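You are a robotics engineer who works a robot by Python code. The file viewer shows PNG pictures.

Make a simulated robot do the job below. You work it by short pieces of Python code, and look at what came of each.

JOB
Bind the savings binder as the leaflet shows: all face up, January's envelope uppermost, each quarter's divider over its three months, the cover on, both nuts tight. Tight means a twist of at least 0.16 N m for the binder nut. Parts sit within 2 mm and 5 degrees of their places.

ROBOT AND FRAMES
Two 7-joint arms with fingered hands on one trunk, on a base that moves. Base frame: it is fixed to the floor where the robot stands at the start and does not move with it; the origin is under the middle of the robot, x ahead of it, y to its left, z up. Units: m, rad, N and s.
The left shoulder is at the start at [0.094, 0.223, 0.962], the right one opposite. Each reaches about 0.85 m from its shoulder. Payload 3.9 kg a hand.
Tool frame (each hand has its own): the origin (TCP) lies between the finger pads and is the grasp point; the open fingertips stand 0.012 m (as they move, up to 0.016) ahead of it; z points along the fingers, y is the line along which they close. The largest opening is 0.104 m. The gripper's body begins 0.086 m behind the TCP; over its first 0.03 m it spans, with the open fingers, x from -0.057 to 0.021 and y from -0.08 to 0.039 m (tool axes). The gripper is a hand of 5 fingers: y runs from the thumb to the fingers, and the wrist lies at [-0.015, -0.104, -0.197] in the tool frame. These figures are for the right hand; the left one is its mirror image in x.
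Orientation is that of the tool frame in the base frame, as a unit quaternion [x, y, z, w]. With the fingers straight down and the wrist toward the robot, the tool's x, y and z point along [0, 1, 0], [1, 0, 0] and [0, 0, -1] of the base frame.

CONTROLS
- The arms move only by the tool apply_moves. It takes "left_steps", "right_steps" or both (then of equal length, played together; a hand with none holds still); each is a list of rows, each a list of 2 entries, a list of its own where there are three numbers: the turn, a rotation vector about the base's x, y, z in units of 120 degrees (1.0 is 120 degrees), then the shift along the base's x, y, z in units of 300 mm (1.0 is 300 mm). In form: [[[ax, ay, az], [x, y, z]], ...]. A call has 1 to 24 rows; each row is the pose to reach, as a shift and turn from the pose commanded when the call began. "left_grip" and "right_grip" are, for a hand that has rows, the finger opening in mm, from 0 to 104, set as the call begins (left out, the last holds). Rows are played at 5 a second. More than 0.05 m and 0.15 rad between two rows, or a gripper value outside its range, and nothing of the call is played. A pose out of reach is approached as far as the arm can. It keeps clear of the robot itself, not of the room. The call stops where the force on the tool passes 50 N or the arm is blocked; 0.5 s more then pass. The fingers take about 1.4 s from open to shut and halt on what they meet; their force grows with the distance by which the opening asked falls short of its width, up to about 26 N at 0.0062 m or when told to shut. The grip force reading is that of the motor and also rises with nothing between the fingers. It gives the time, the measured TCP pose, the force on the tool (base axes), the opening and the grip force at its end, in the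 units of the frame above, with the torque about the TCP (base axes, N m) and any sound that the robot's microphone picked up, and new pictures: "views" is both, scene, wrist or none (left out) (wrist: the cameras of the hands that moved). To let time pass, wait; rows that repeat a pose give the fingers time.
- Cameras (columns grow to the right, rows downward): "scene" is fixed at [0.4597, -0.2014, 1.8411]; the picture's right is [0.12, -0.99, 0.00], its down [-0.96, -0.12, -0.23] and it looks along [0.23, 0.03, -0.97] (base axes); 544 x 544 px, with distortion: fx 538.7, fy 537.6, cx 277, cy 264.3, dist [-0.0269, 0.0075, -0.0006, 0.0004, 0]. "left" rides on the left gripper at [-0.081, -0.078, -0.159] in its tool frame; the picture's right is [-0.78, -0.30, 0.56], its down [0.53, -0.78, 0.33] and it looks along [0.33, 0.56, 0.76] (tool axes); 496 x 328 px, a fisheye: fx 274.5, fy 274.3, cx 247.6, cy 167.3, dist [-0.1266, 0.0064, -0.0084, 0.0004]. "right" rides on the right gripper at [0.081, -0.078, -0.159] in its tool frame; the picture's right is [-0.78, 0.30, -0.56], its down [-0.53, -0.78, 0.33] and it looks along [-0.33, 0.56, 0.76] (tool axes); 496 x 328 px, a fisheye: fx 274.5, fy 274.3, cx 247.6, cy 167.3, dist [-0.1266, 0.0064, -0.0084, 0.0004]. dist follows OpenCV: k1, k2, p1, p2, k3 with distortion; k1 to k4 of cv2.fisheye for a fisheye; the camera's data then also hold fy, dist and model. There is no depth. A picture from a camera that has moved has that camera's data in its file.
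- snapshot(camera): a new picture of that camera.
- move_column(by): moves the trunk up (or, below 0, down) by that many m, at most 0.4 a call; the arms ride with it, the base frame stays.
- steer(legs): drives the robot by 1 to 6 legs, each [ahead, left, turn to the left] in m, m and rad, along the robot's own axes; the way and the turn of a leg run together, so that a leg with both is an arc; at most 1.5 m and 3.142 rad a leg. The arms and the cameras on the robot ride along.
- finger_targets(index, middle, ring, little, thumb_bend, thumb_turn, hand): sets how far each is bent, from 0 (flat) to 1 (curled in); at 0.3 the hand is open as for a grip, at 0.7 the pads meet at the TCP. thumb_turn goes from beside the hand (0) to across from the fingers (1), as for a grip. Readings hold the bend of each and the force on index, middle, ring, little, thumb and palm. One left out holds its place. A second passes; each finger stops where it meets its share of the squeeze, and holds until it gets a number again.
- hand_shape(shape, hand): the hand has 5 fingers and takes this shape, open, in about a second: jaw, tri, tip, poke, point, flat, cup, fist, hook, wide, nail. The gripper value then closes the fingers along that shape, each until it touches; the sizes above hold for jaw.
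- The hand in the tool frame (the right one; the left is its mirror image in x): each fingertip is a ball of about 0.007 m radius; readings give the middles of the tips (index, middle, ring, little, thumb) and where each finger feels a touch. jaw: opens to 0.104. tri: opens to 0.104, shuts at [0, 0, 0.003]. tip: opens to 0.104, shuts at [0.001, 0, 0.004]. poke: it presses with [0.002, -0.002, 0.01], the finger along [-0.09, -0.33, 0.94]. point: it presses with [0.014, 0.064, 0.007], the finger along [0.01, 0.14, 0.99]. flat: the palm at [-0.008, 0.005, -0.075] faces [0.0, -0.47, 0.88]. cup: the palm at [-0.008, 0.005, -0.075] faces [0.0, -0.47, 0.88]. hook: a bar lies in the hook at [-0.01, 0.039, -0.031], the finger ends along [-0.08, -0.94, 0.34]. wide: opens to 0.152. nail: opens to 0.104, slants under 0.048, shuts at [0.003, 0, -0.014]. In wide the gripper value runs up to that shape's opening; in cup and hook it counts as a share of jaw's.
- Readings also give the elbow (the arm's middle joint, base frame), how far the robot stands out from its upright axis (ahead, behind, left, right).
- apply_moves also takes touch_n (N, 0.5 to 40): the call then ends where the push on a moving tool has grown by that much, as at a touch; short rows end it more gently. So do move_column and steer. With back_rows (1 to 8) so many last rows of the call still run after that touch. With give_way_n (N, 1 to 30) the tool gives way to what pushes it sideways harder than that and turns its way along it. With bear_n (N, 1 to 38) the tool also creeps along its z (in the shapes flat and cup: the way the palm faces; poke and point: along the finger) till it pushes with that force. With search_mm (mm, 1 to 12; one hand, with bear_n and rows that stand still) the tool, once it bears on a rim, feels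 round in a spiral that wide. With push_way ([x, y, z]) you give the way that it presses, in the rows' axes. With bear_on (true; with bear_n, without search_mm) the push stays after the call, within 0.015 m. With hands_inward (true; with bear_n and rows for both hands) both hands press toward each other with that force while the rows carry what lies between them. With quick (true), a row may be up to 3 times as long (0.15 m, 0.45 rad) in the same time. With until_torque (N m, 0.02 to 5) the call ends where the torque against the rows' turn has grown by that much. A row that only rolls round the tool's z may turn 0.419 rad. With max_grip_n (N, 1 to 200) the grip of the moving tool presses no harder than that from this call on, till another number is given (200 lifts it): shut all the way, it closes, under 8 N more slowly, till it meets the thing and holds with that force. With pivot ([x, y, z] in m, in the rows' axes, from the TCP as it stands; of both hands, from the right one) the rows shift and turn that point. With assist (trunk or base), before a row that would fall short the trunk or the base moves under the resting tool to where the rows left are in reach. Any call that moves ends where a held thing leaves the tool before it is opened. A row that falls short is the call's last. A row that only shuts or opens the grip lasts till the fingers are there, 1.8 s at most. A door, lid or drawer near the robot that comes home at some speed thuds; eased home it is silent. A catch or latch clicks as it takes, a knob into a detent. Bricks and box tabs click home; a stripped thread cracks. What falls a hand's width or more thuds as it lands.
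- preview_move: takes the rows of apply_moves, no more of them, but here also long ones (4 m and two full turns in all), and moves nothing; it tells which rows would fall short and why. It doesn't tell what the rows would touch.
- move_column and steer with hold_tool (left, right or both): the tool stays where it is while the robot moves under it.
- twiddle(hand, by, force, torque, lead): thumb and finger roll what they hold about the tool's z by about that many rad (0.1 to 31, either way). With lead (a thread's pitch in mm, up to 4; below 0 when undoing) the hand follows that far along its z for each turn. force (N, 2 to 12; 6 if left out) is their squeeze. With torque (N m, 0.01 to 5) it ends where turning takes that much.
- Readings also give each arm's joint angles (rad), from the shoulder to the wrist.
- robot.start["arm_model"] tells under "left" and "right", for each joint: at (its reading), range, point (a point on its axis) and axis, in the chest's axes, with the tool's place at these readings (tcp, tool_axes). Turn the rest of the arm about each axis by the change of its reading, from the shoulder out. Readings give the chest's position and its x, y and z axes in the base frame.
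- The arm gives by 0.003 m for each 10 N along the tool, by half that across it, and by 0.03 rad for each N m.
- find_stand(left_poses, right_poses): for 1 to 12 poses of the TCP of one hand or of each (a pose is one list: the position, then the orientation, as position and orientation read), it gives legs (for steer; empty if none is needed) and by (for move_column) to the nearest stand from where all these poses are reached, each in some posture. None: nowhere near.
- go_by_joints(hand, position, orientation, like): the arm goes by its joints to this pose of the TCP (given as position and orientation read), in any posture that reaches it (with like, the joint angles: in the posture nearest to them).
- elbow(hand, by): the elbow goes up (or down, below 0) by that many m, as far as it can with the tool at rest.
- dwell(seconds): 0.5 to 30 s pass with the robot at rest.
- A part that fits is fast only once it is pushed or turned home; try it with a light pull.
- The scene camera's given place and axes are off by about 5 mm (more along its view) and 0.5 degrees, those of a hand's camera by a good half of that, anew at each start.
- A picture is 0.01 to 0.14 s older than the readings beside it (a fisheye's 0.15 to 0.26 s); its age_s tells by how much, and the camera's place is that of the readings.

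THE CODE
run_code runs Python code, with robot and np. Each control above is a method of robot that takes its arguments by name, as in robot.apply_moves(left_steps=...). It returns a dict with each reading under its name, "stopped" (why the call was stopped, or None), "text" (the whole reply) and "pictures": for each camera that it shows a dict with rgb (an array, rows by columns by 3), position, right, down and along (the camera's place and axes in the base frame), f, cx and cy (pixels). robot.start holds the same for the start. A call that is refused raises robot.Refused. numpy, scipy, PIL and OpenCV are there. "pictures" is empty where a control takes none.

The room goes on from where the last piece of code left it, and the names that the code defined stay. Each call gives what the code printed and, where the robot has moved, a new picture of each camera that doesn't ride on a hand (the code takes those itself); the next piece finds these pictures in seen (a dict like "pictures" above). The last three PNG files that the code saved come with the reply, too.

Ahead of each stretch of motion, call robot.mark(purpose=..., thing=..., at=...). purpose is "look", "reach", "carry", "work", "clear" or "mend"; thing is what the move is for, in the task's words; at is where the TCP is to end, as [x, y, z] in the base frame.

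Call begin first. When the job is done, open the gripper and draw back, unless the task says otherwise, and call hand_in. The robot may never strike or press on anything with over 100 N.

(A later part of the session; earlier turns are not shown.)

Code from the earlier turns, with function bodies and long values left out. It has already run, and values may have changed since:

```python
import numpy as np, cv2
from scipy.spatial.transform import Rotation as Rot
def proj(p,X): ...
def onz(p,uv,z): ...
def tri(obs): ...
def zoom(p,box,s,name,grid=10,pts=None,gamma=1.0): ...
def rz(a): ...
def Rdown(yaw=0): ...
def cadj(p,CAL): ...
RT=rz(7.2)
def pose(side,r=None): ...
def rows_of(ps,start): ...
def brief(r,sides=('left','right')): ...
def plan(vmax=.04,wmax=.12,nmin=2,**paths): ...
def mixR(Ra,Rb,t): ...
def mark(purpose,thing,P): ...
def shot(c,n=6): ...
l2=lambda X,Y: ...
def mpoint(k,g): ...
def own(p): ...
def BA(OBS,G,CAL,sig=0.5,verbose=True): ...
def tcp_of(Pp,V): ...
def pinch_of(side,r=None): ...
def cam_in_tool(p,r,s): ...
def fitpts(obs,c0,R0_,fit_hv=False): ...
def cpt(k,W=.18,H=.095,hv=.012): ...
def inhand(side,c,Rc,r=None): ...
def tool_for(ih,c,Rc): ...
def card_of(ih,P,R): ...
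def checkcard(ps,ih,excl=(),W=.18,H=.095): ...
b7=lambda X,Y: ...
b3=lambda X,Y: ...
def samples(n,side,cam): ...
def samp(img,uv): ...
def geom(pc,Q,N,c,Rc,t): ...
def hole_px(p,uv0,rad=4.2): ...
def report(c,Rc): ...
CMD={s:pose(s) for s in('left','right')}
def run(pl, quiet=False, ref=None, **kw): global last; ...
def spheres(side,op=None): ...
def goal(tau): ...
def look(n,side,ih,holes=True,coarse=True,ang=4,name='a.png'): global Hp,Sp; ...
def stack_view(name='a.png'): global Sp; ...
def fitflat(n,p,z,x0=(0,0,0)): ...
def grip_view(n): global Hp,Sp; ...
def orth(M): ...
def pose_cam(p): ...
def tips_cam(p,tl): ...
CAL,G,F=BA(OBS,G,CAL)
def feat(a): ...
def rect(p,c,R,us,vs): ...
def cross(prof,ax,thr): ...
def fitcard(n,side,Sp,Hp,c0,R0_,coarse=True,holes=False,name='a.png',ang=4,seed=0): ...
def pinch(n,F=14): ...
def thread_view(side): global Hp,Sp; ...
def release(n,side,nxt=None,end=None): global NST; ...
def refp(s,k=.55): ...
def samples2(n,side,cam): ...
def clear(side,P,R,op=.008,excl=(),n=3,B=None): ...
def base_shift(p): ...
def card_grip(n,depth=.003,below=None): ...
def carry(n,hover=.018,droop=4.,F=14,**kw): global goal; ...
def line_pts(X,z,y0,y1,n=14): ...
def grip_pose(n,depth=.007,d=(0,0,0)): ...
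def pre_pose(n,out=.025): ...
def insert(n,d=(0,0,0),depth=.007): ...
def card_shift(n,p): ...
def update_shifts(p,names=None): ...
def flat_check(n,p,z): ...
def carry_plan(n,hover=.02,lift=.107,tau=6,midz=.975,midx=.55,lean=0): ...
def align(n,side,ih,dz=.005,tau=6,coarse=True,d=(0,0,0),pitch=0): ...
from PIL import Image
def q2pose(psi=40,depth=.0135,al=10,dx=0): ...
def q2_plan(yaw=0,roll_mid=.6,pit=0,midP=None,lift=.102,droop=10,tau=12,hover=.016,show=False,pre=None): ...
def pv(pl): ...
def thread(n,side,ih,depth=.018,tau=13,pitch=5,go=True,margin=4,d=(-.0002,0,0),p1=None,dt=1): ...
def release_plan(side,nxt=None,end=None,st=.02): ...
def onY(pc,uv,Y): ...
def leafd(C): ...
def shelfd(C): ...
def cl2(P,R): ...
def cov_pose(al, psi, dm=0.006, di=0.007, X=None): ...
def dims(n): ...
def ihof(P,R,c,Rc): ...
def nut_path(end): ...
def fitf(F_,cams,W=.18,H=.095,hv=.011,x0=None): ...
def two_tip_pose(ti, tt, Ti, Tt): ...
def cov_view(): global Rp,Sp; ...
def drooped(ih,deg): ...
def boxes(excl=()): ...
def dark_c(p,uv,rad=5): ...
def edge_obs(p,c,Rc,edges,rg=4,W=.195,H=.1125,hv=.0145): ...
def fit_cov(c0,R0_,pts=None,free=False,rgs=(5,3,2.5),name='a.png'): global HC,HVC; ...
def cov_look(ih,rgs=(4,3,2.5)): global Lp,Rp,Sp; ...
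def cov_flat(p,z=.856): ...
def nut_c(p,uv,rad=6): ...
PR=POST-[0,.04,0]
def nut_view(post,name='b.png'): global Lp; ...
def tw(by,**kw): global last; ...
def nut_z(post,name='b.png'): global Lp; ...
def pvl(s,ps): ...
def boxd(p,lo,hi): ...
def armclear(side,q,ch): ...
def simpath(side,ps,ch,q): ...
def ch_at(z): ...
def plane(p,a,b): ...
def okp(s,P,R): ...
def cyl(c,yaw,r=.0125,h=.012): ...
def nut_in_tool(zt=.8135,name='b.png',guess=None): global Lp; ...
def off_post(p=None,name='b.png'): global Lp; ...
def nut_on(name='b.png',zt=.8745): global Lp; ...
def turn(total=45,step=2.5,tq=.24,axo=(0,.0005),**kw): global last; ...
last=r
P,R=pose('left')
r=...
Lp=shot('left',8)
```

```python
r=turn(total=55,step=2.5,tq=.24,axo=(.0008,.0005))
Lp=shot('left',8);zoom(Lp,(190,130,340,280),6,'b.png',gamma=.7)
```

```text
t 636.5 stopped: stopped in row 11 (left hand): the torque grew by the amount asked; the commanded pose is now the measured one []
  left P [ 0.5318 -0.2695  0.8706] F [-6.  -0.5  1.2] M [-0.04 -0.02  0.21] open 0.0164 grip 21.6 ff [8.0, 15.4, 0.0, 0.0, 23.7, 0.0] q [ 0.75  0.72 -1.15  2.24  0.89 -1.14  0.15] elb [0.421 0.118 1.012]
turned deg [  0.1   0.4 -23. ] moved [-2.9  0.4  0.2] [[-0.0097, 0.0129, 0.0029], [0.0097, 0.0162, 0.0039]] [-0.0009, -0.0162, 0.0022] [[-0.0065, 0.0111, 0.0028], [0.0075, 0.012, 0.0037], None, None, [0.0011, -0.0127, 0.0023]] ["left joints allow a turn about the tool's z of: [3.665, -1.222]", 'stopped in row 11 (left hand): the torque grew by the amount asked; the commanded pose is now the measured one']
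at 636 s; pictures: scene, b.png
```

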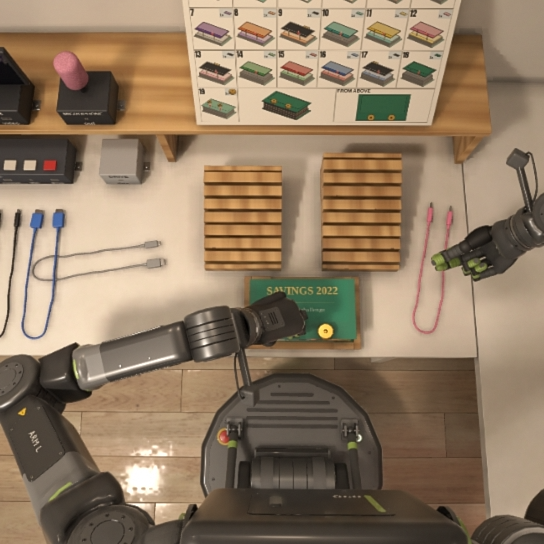

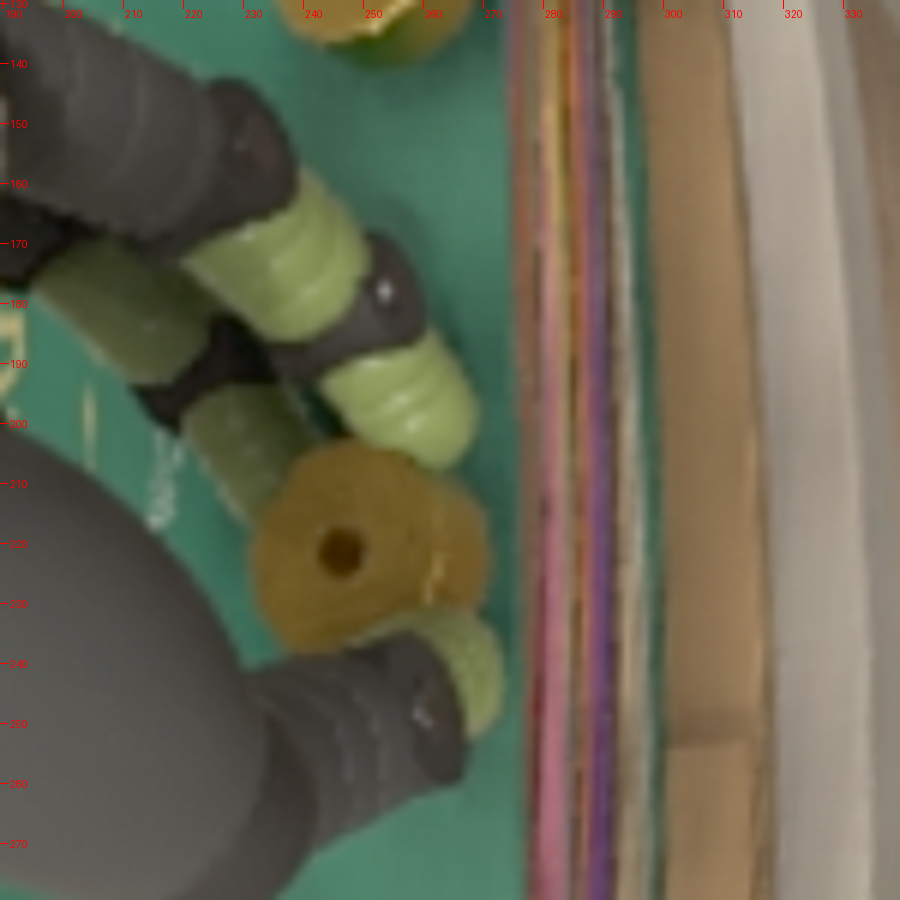

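```python
P,R=pose('left');Rt=Rdown(-62)
mark('clear','second binder nut',P+[0,0,.02])
r=run({'left':[(P,R)]*3+[(P+[.001,0,.004],R),(P+[.002,0,.012],R),(P+[.002,-.004,.021],R)]},left_grip=37)
P,R=pose('left');Pt=np.array([.5362,-.3485,.886])
mark('reach','first binder nut',[.5362,-.3485,.8703])
pl=plan(vmax=.025,wmax=.12,left=[(np.array([.535,-.31,.894]),mixR(R,Rt,.6)),(Pt,Rt)]);t=pv(pl);print(t)
if 'every' in t: r=run(pl)
def nut_r(post,zt=.8705,name='b.png'):
    global Lp
    Lp=shot('left',10);plc=cadj(Lp,CAL);Pc_,Rc_=pose_cam(Lp)
    uv=nut_c(Lp,proj(plc,(RT@np.r_[post[:2],zt])[None])[0],7);uv=nut_c(Lp,uv,6);X=RT.T@onz(plc,uv,zt)[0]
    print('hole px',uv.round(2),'X',X.round(4),'nut-TCP mm',((X-Pc_)*1000).round(1),'in tool',(Rc_.T@(X-Pc_)*1000).round(1),'cam P',Pc_.round(4))
    zoom(Lp,(210,175,305,270),9,name,grid=5,gamma=.7,pts=[uv]);return X-Pc_,Pc_
o,Pc_=nut_r(PR)
```

```text
t 639.4 stopped: None []
  left P [ 0.5373 -0.2734  0.8921] F [-0.4  0.6 -0.4] M [-0.02  0.02  0.  ] open 0.0401 grip 0.0 ff [0.0, 0.0, 0.2, 0.1, 0.0, 0.1] q [ 0.79  0.7  -1.12  2.26  0.93 -1.2   0.18] elb [0.437 0.115 1.021]
   vs target mm [3.5 0.1 0.5] vs tracked [3.5 0.1 0.5] [-0.   -0.   -0.14]
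4 rows: every row is in reach
t 640.5 stopped: None []
  left P [ 0.5362 -0.347   0.8846] F [-0.4 -1.  -0.5] M [ 0.02 -0.03  0.  ] open 0.0401 grip 0.0 ff [0.0, 0.1, 0.1, 0.1, 0.0, 0.0] q [ 0.79  0.44 -1.2   2.18  0.7  -1.32  0.39] elb [0.459 0.038 0.989]
   vs target mm [ 0.   1.5 -1.4] vs tracked [ 3.5  1.5 -0.9] [ 0.11  0.02 -0.54]
hole px [261.8  219.82] X [ 0.535  -0.3509  0.8705] nut-TCP mm [ -0.1  -3.7 -14.3] in tool [-1.8  3.3 14.3] cam P [ 0.5351 -0.3472  0.8848]
at 641 s; pictures: scene, b.png
```

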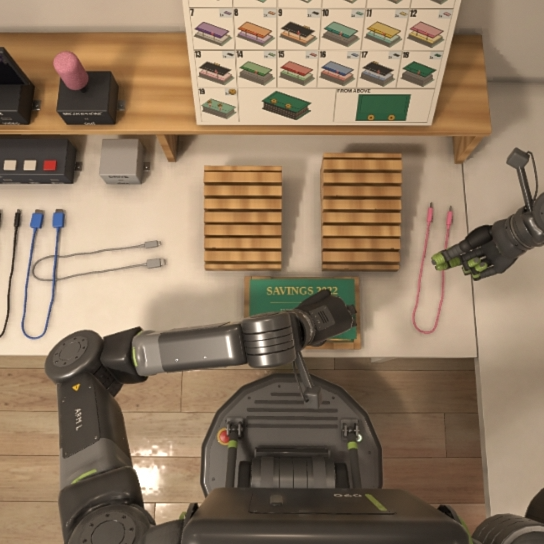

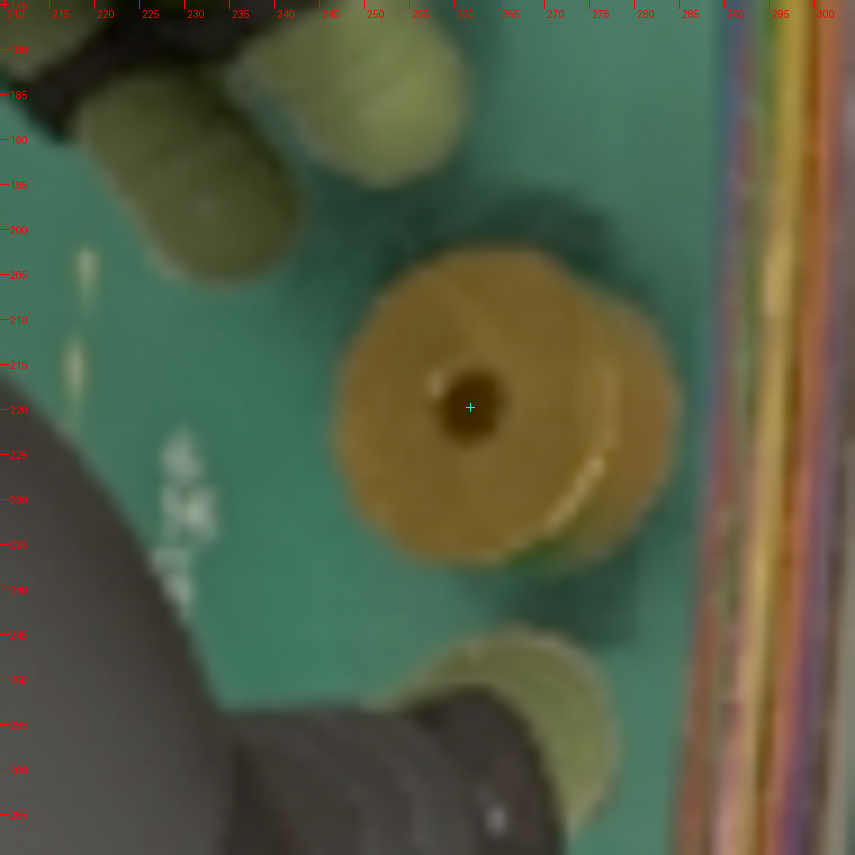

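```python
P,R=pose('left');d=np.array([o[0],o[1],0])-R[:,1]*.0004;dz=Pc_[2]-.8703
r=run({'left':[(P+d*k-[0,0,dz*kz],R) for k,kz in ((.6,.1),(1,.4),(1,.72),(1,.92),(1,1))]},touch_n=3)
o,Pc_=nut_r(PR-[0,.0015,0])
```

```text
t 641.8 stopped: None []
  left P [ 0.5358 -0.3524  0.8703] F [ 0.3 -0.5 -0.3] M [-0.03 -0.01 -0.02] open 0.0401 grip 0.1 ff [0.0, 0.0, 0.1, 0.1, 0.1, 0.0] q [ 0.77  0.44 -1.22  2.15  0.66 -1.29  0.38] elb [0.454 0.037 0.984]
   vs target mm [-0.2 -2.   0.2] vs tracked [ 3.3 -0.5 -0.7] [-0.2  -0.15 -0.54]
hole px [251.34 226.45] X [ 0.534  -0.3482  0.8705] nut-TCP mm [-0.2  3.4 -1.5] in tool [ 1.4 -3.1  1.5] cam P [ 0.5341 -0.3515  0.872 ]
at 642 s; pictures: scene, b.png
```

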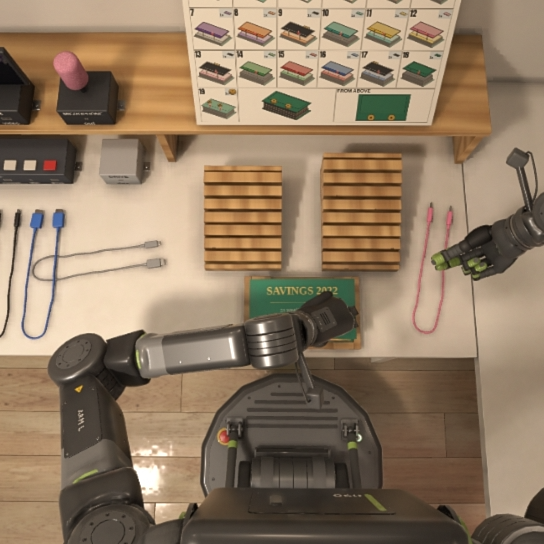

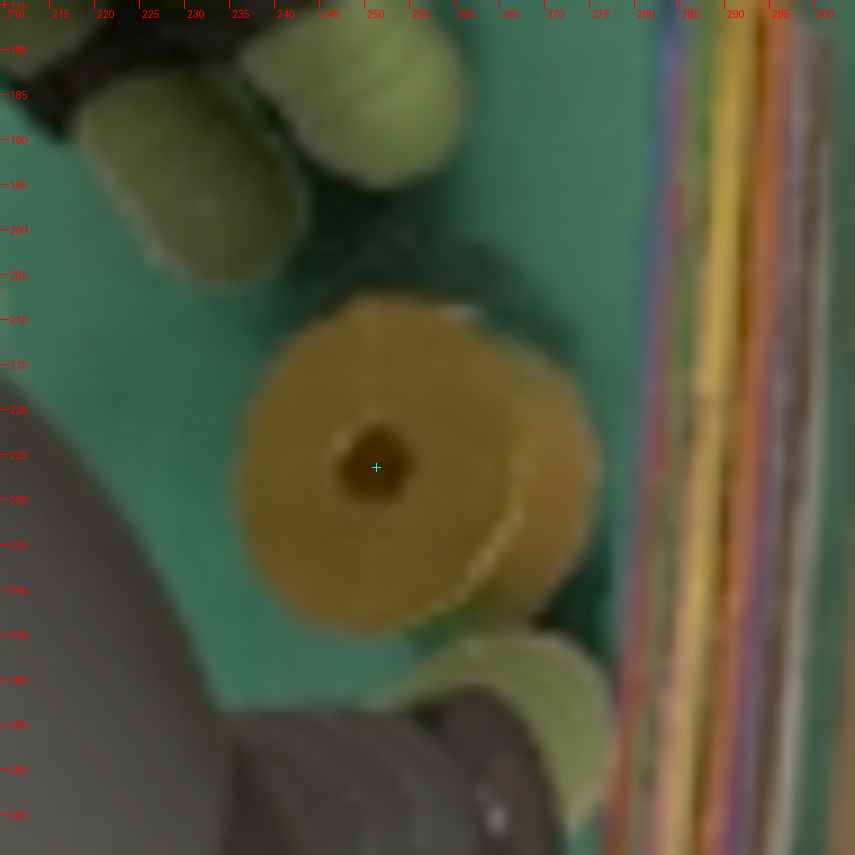

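```python
P,R=pose('left');d=np.array([0,.0032,-.0005])
r=run({'left':[(P+d*.7,R),(P+d,R)]},touch_n=3)
o,Pc_=nut_r(PR)
if np.linalg.norm(o[:2])<.0018:
    P,R=pose('left');r=run({'left':[(P,R)]*6},left_grip=0,max_grip_n=22);print(r['left_fingertips'],r.get('left_touch'))
    o,Pc_=nut_r(PR)
```

```text
t 642.7 stopped: None []
  left P [ 0.5365 -0.3497  0.869 ] F [-0.1  0.1  0.7] M [-0.01 -0.02 -0.01] open 0.0401 grip 0.1 ff [0.0, 0.1, 0.0, 0.0, 0.0, 0.0] q [ 0.76  0.45 -1.21  2.15  0.67 -1.28  0.37] elb [0.454 0.039 0.986]
   vs target mm [ 0.7 -0.5 -0.8] vs tracked [ 4.1 -1.  -1.5] [-0.2  -0.15 -0.54]
hole px [251.03 220.29] X [ 0.5343 -0.3474  0.8705] nut-TCP mm [-2.3 -0.2  2.8] in tool [-2.1 -0.9 -2.8] cam P [ 0.5367 -0.3472  0.8677]
at 643 s; pictures: scene, b.png
```

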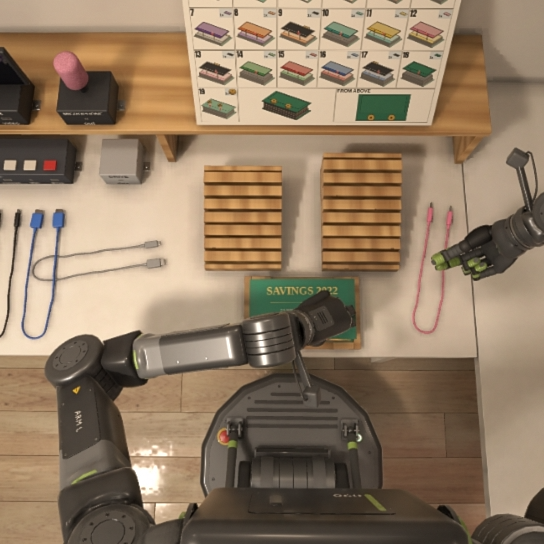

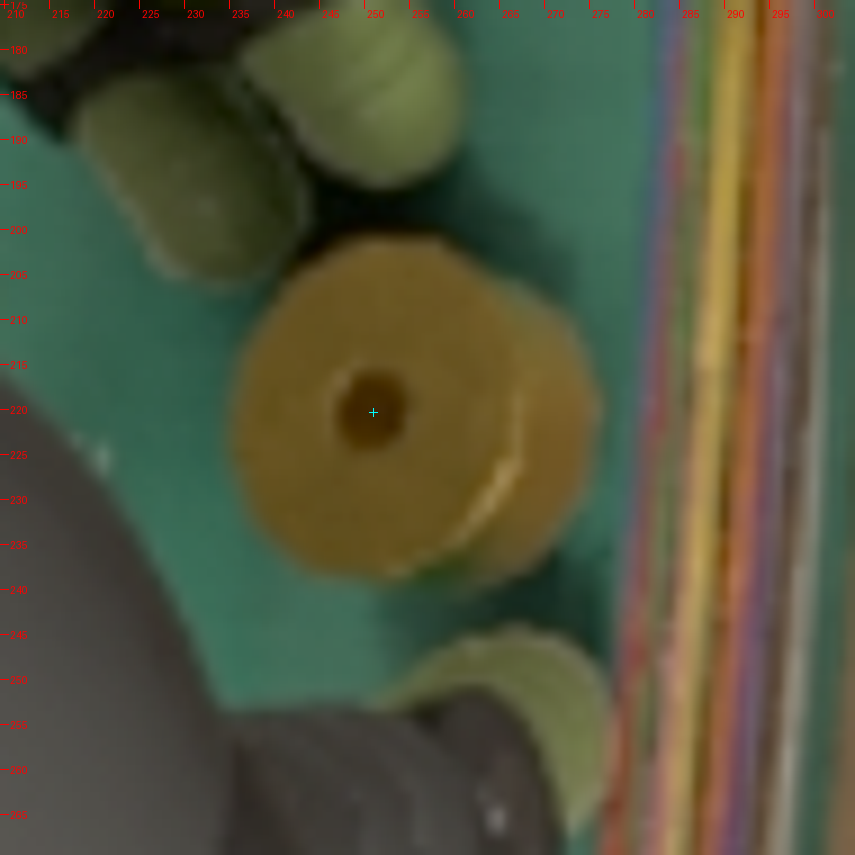

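```python
P,R=pose('left');r=run({'left':[(P,R)]*6},left_grip=0,max_grip_n=22);print(r['left_fingertips'],r.get('left_touch'))
mark('work','first binder nut',P)
if r['left_finger forces'][4]>11:
    r=turn(total=40,step=2,tq=.22,axo=(0,.0005))
Lp=shot('left',8);zoom(Lp,(190,130,340,280),6,'b.png',gamma=.7)
```

```text
t 645.3 stopped: None []
  left P [ 0.5365 -0.3498  0.8693] F [ 0.4 -0.9  0.9] M [-0.03 -0.04 -0.05] open 0.0172 grip 21.6 ff [7.9, 9.5, 0.0, 0.0, 15.2, 0.0] q [ 0.76  0.45 -1.21  2.15  0.67 -1.28  0.37] elb [0.454 0.039 0.986]
   vs target mm [-0.  -0.1  0.3] vs tracked [ 4.  -1.1 -1.2] [-0.2  -0.15 -0.68]
[[-0.0087, 0.0154, 0.0038], [0.0081, 0.0144, 0.004], [0.0249, -0.0076, -0.0641], [0.036, -0.0062, -0.0691], [0.0002, -0.0188, 0.0025]] [[-0.0072, 0.011, 0.0037], [0.0062, 0.0097, 0.0039], None, None, [-0.0011, -0.0143, 0.0028]]
t 649.7 stopped: stopped in row 14 (left hand): the torque grew by the amount asked; the commanded pose is now the measured one []
  left P [ 0.5405 -0.3489  0.8694] F [ 2.9  0.1 -1. ] M [-0.06 -0.    0.19] open 0.0156 grip 21.4 ff [13.7, 12.7, 0.0, 0.0, 20.7, 0.0] q [ 0.88  0.47 -1.24  2.02  1.09 -1.15 -0.17] elb [0.475 0.048 1.011]
turned deg [  0.2  -0.1 -25.6] moved [4.  0.9 0.1] [[-0.0072, 0.0165, 0.0045], [0.009, 0.0101, 0.0026]] [-0.0016, -0.0172, 0.0018] [[-0.008, 0.0132, 0.0041], [0.005, 0.0081, 0.0035], None, None, [0.0, -0.0136, 0.0021]] ["left joints allow a turn about the tool's z of: [3.142, -1.571]", 'stopped in row 14 (left hand): the torque grew by the amount asked; the commanded pose is now the measured one']
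at 650 s; pictures: scene, b.png
```

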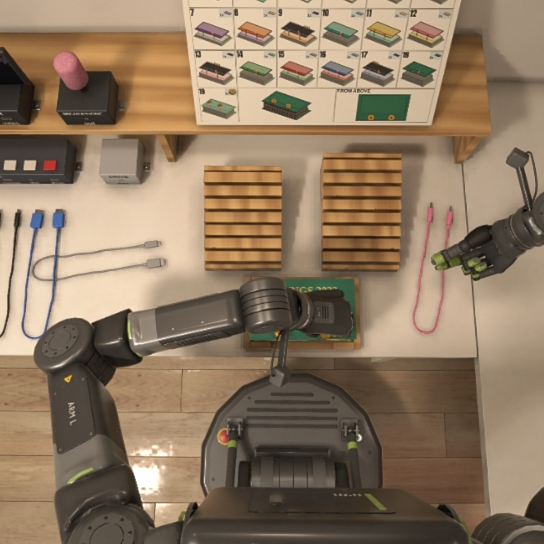

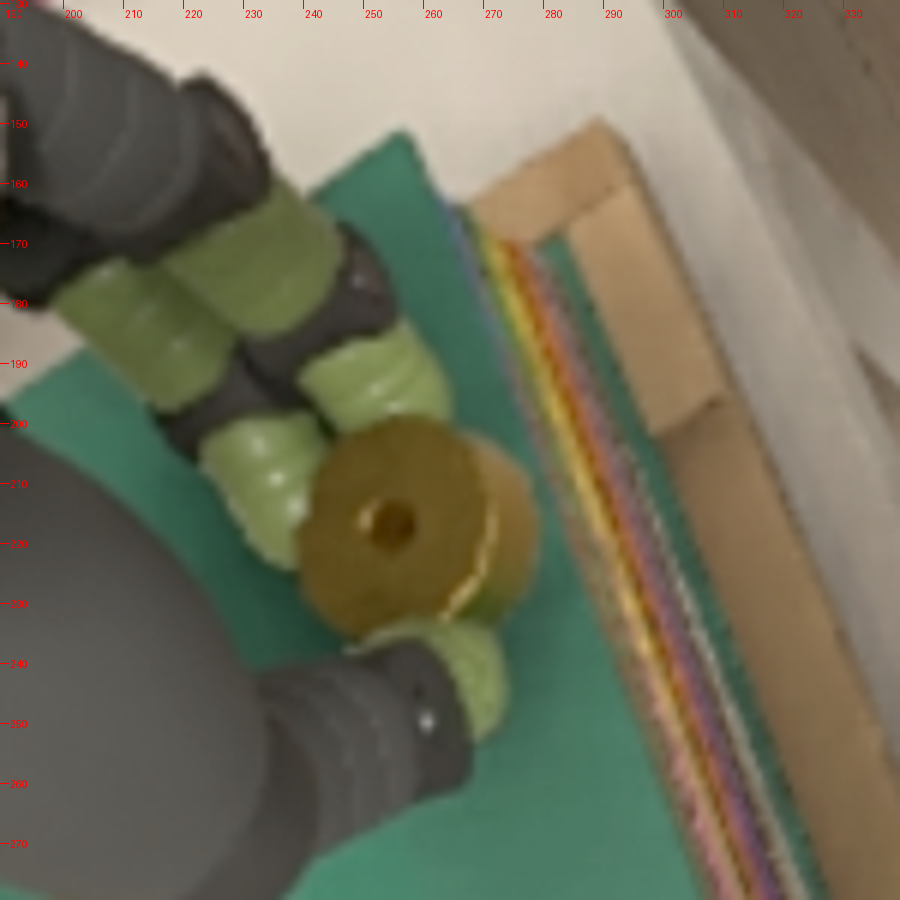

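```python
P,R=pose('left');Pt=np.array([.53,.0,.93]);Rt=Rdown(-30)
mark('clear','binder',Pt)
r=run({'left':[(P,R)]*3+[(P+[-.001,0,.004],R),(P+[-.002,0,.014],R),(P+[-.002,0,.027],R)]},left_grip=40)
P,R=pose('left')
pl=plan(vmax=.035,wmax=.13,left=[(P+[.004,.05,.005],mixR(R,Rt,.2)),(np.array([.56,-.15,.899]),mixR(R,Rt,.7)),(np.array([.555,-.05,.91]),Rt),(np.array([.545,.03,.93]),Rt)]);t=pv(pl);print(t)
Pr,Rr=pose('right');n=len(pl['left']);pl['right']=[(Pr+np.array([-.01,-.03,.03])*(3*k*k-2*k**3),Rr) for k in np.arange(1,n+1)/n]
print(pv({'right':pl['right']}))
if 'every' in t: r=run(pl,left_grip=80,right_grip=80)
Sp=shot('scene',16);cov_flat(Sp);zoom(Sp,(230,260,380,370),7,'a.png')
Rp=shot('right',10);Lp=shot('left',10)
Image.fromarray(Lp['rgb'].astype(np.uint8)).resize((1240,820),Image.LANCZOS).save('b.png');Image.fromarray(Rp['rgb'].astype(np.uint8)).resize((1240,820),Image.LANCZOS).save('c.png')
```

```text
t 652.4 stopped: None []
  left P [ 0.5377 -0.3484  0.8953] F [ 0.4  0.9 -0.4] M [0.   0.01 0.03] open 0.0404 grip 0.0 ff [0.0, 0.0, 0.0, 0.0, 0.1, 0.0] q [ 0.92  0.47 -1.22  2.06  1.12 -1.2  -0.14] elb [0.482 0.045 1.022]
   vs target mm [-0.9  0.5 -1.1] vs tracked [-0.9  0.5 -1.1] [-0.   -0.11 -0.34]
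12 rows: every row is in reach
12 rows: every row is in reach
t 655.9 stopped: None []
  left P [0.5411 0.0267 0.9337] F [-0.1  0.2  0. ] M [ 0.02 -0.   -0.01] open 0.0801 grip 0.0 ff [0.0, 0.0, 0.0, 0.0, 0.1, 0.0] q [ 0.53  1.79 -0.94  2.32  1.28 -0.5   0.22] elb [0.23  0.24  1.259]
  right P [ 0.6366 -0.5674  0.9787] F [-0.1  0.   0.4] M [-0.   -0.01 -0.03] open 0.0781 grip 0.1 ff [0.0, 0.0, 0.0, 0.0, 0.0, 0.0] q [ 1.56  1.13 -1.68  1.61  2.04 -1.4   1.64] elb [ 0.395 -0.817  1.195]
   vs target mm [-3.9 -3.3  3.7] vs tracked [-4.8 -2.8  2.6] [-0.06 -0.01 -0.02]
   vs target mm [-2.1 -0.1 -1.5] vs tracked [-0.6 -0.8 -1.4] [-0.06 -0.01 -0.02]
cover hole line off mm [-0.1  0.7] centre off [-0.1  1.1] yaw 0.63 bloom -0.16
at 656 s; pictures: scene, a.png, b.png, c.png
```

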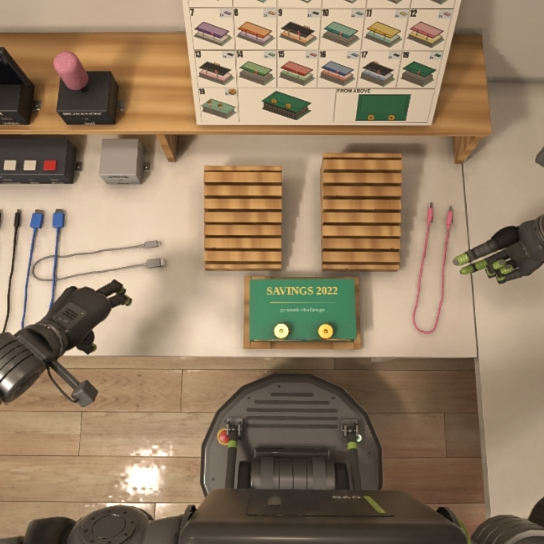

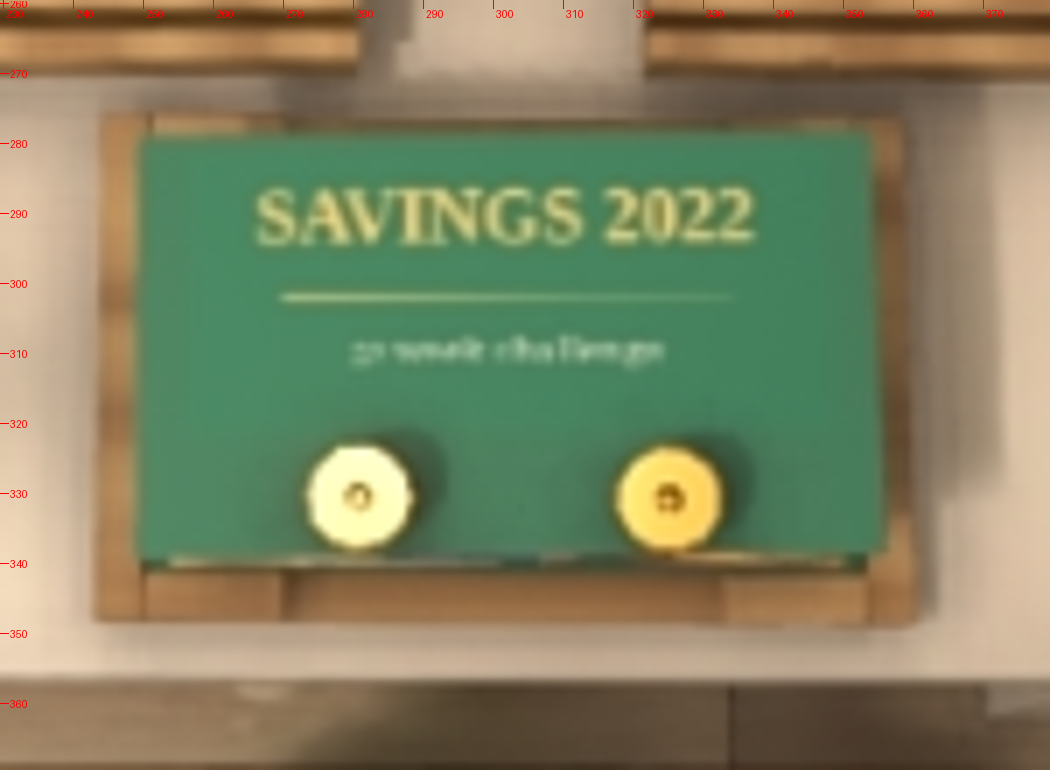

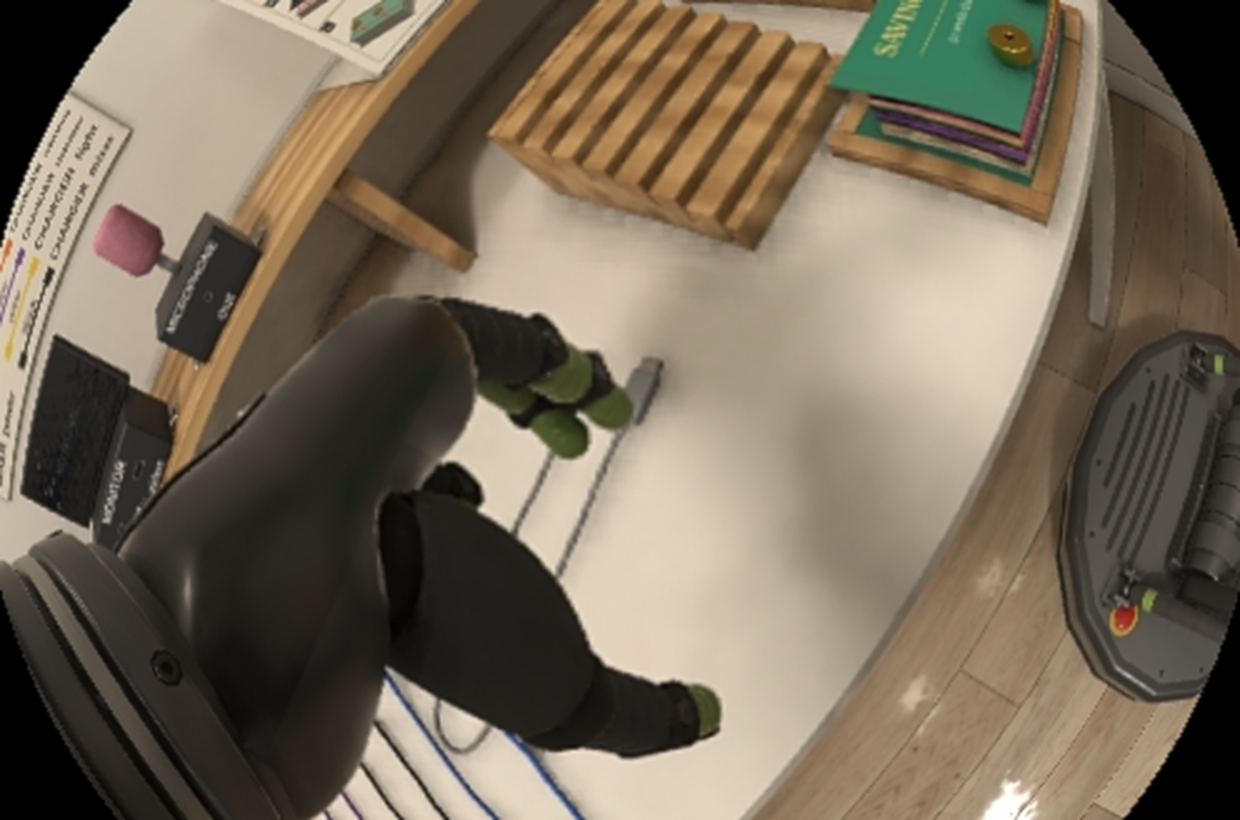

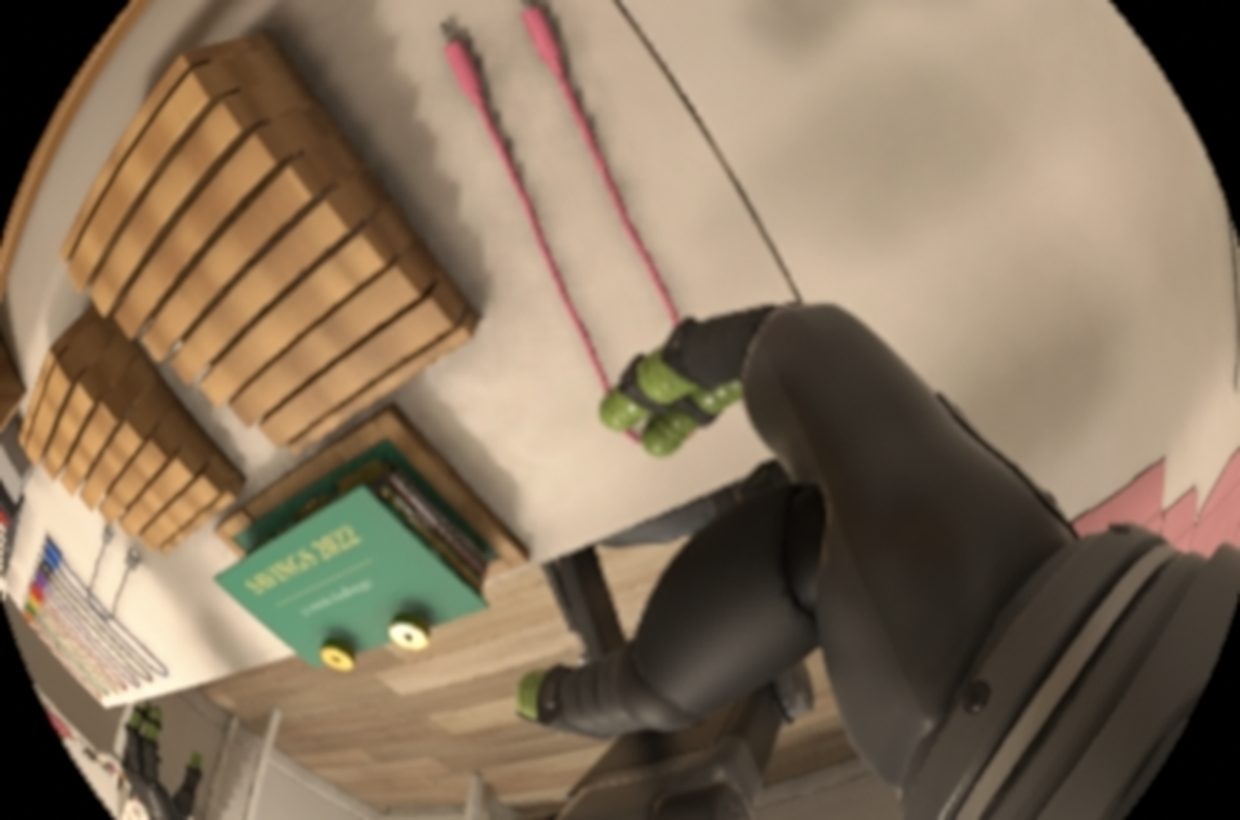

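```python
sc=cadj(Sp,CAL);rc=cadj(Rp,CAL);l6=cadj(Lp,CAL)
uR=nut_c(Rp,(163.5,254.3),3);uL=nut_c(Rp,(135,262.5),2);print(uR,uL)
for nm,a,b in (('right',(325.2,330.6),uR),('left',(280.7,330.3),uL)):
    X,e=tri([(sc,np.array(a)),(rc,np.array(b))]);print(nm,(RT.T@X).round(4),e)
X,e=tri([(sc,np.array((280.7,330.3))),(l6,nut_c(Lp,(403.5,14.5),3))]);print('left by left cam',(RT.T@X).round(4),e)
zoom(Rp,(120,235,185,280),14,'c.png',grid=5,pts=[uR,uL]);zoom(Lp,(335,0,440,90),9,'b.png',gamma=.8)
```

```text
[162.99571419 254.46999931] [135. 262.]
right [ 0.5341 -0.3487  0.8736] [array([0.3, 0.3]), array([-0.5, -0.1])]
left [ 0.5344 -0.2687  0.8698] [array([0.3, 0.5]), array([-0.6, -0.2])]
left by left cam [ 0.5351 -0.268   0.8737] [array([ 0. , -0.1]), array([ 0.1, -0. ])]
at 656 s; pictures: c.png, b.png
```

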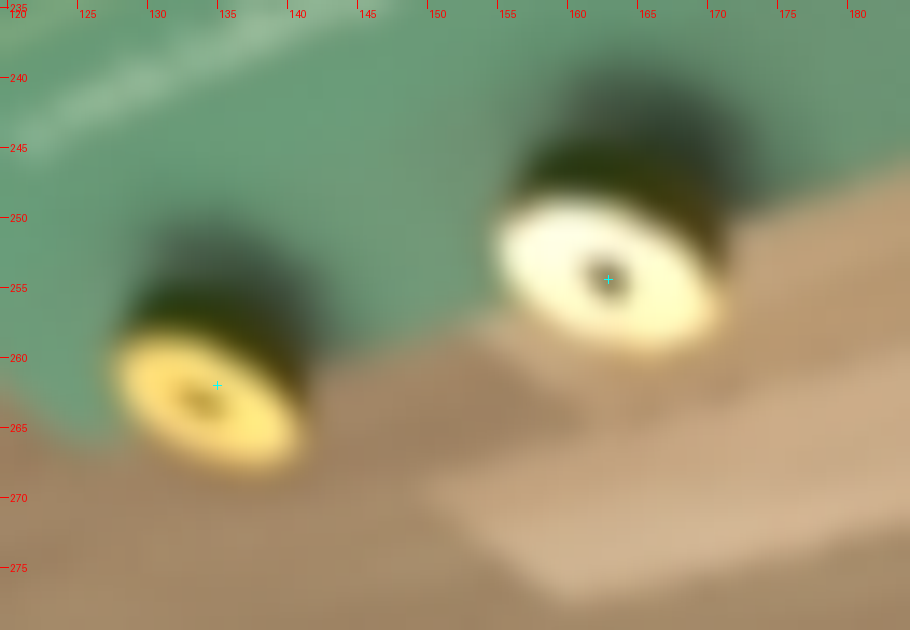

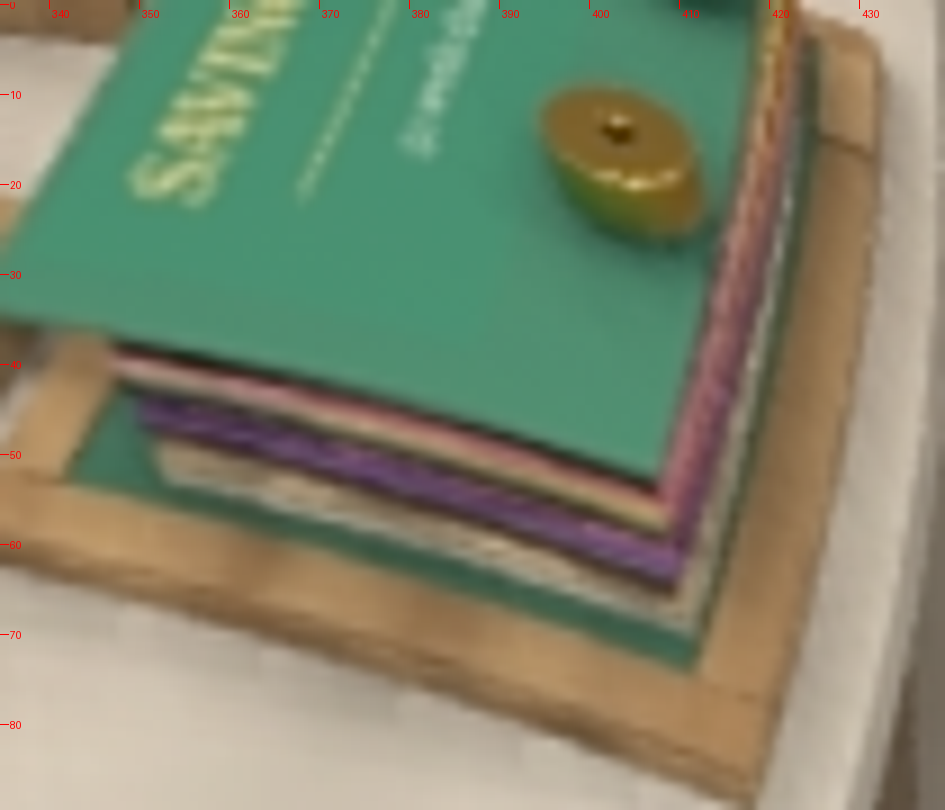

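```python
X,e=tri([(sc,np.array((280.7,330.3))),(rc,np.array([133.9,263.2]))]);print('left',(RT.T@X).round(4),e)
print(last['left_opening'],last['right_opening'],last['left_force'],last['right_force'])
```

```text
left [ 0.5347 -0.2682  0.8731] [array([0.1, 0.1]), array([-0.2, -0. ])]
0.0801 0.0781 [-0.1, 0.2, 0.0] [-0.1, 0.0, 0.4]
at 656 s; pictures: none, as the robot has not moved
```

Request:
hand_in()

```text
Handed in.
```

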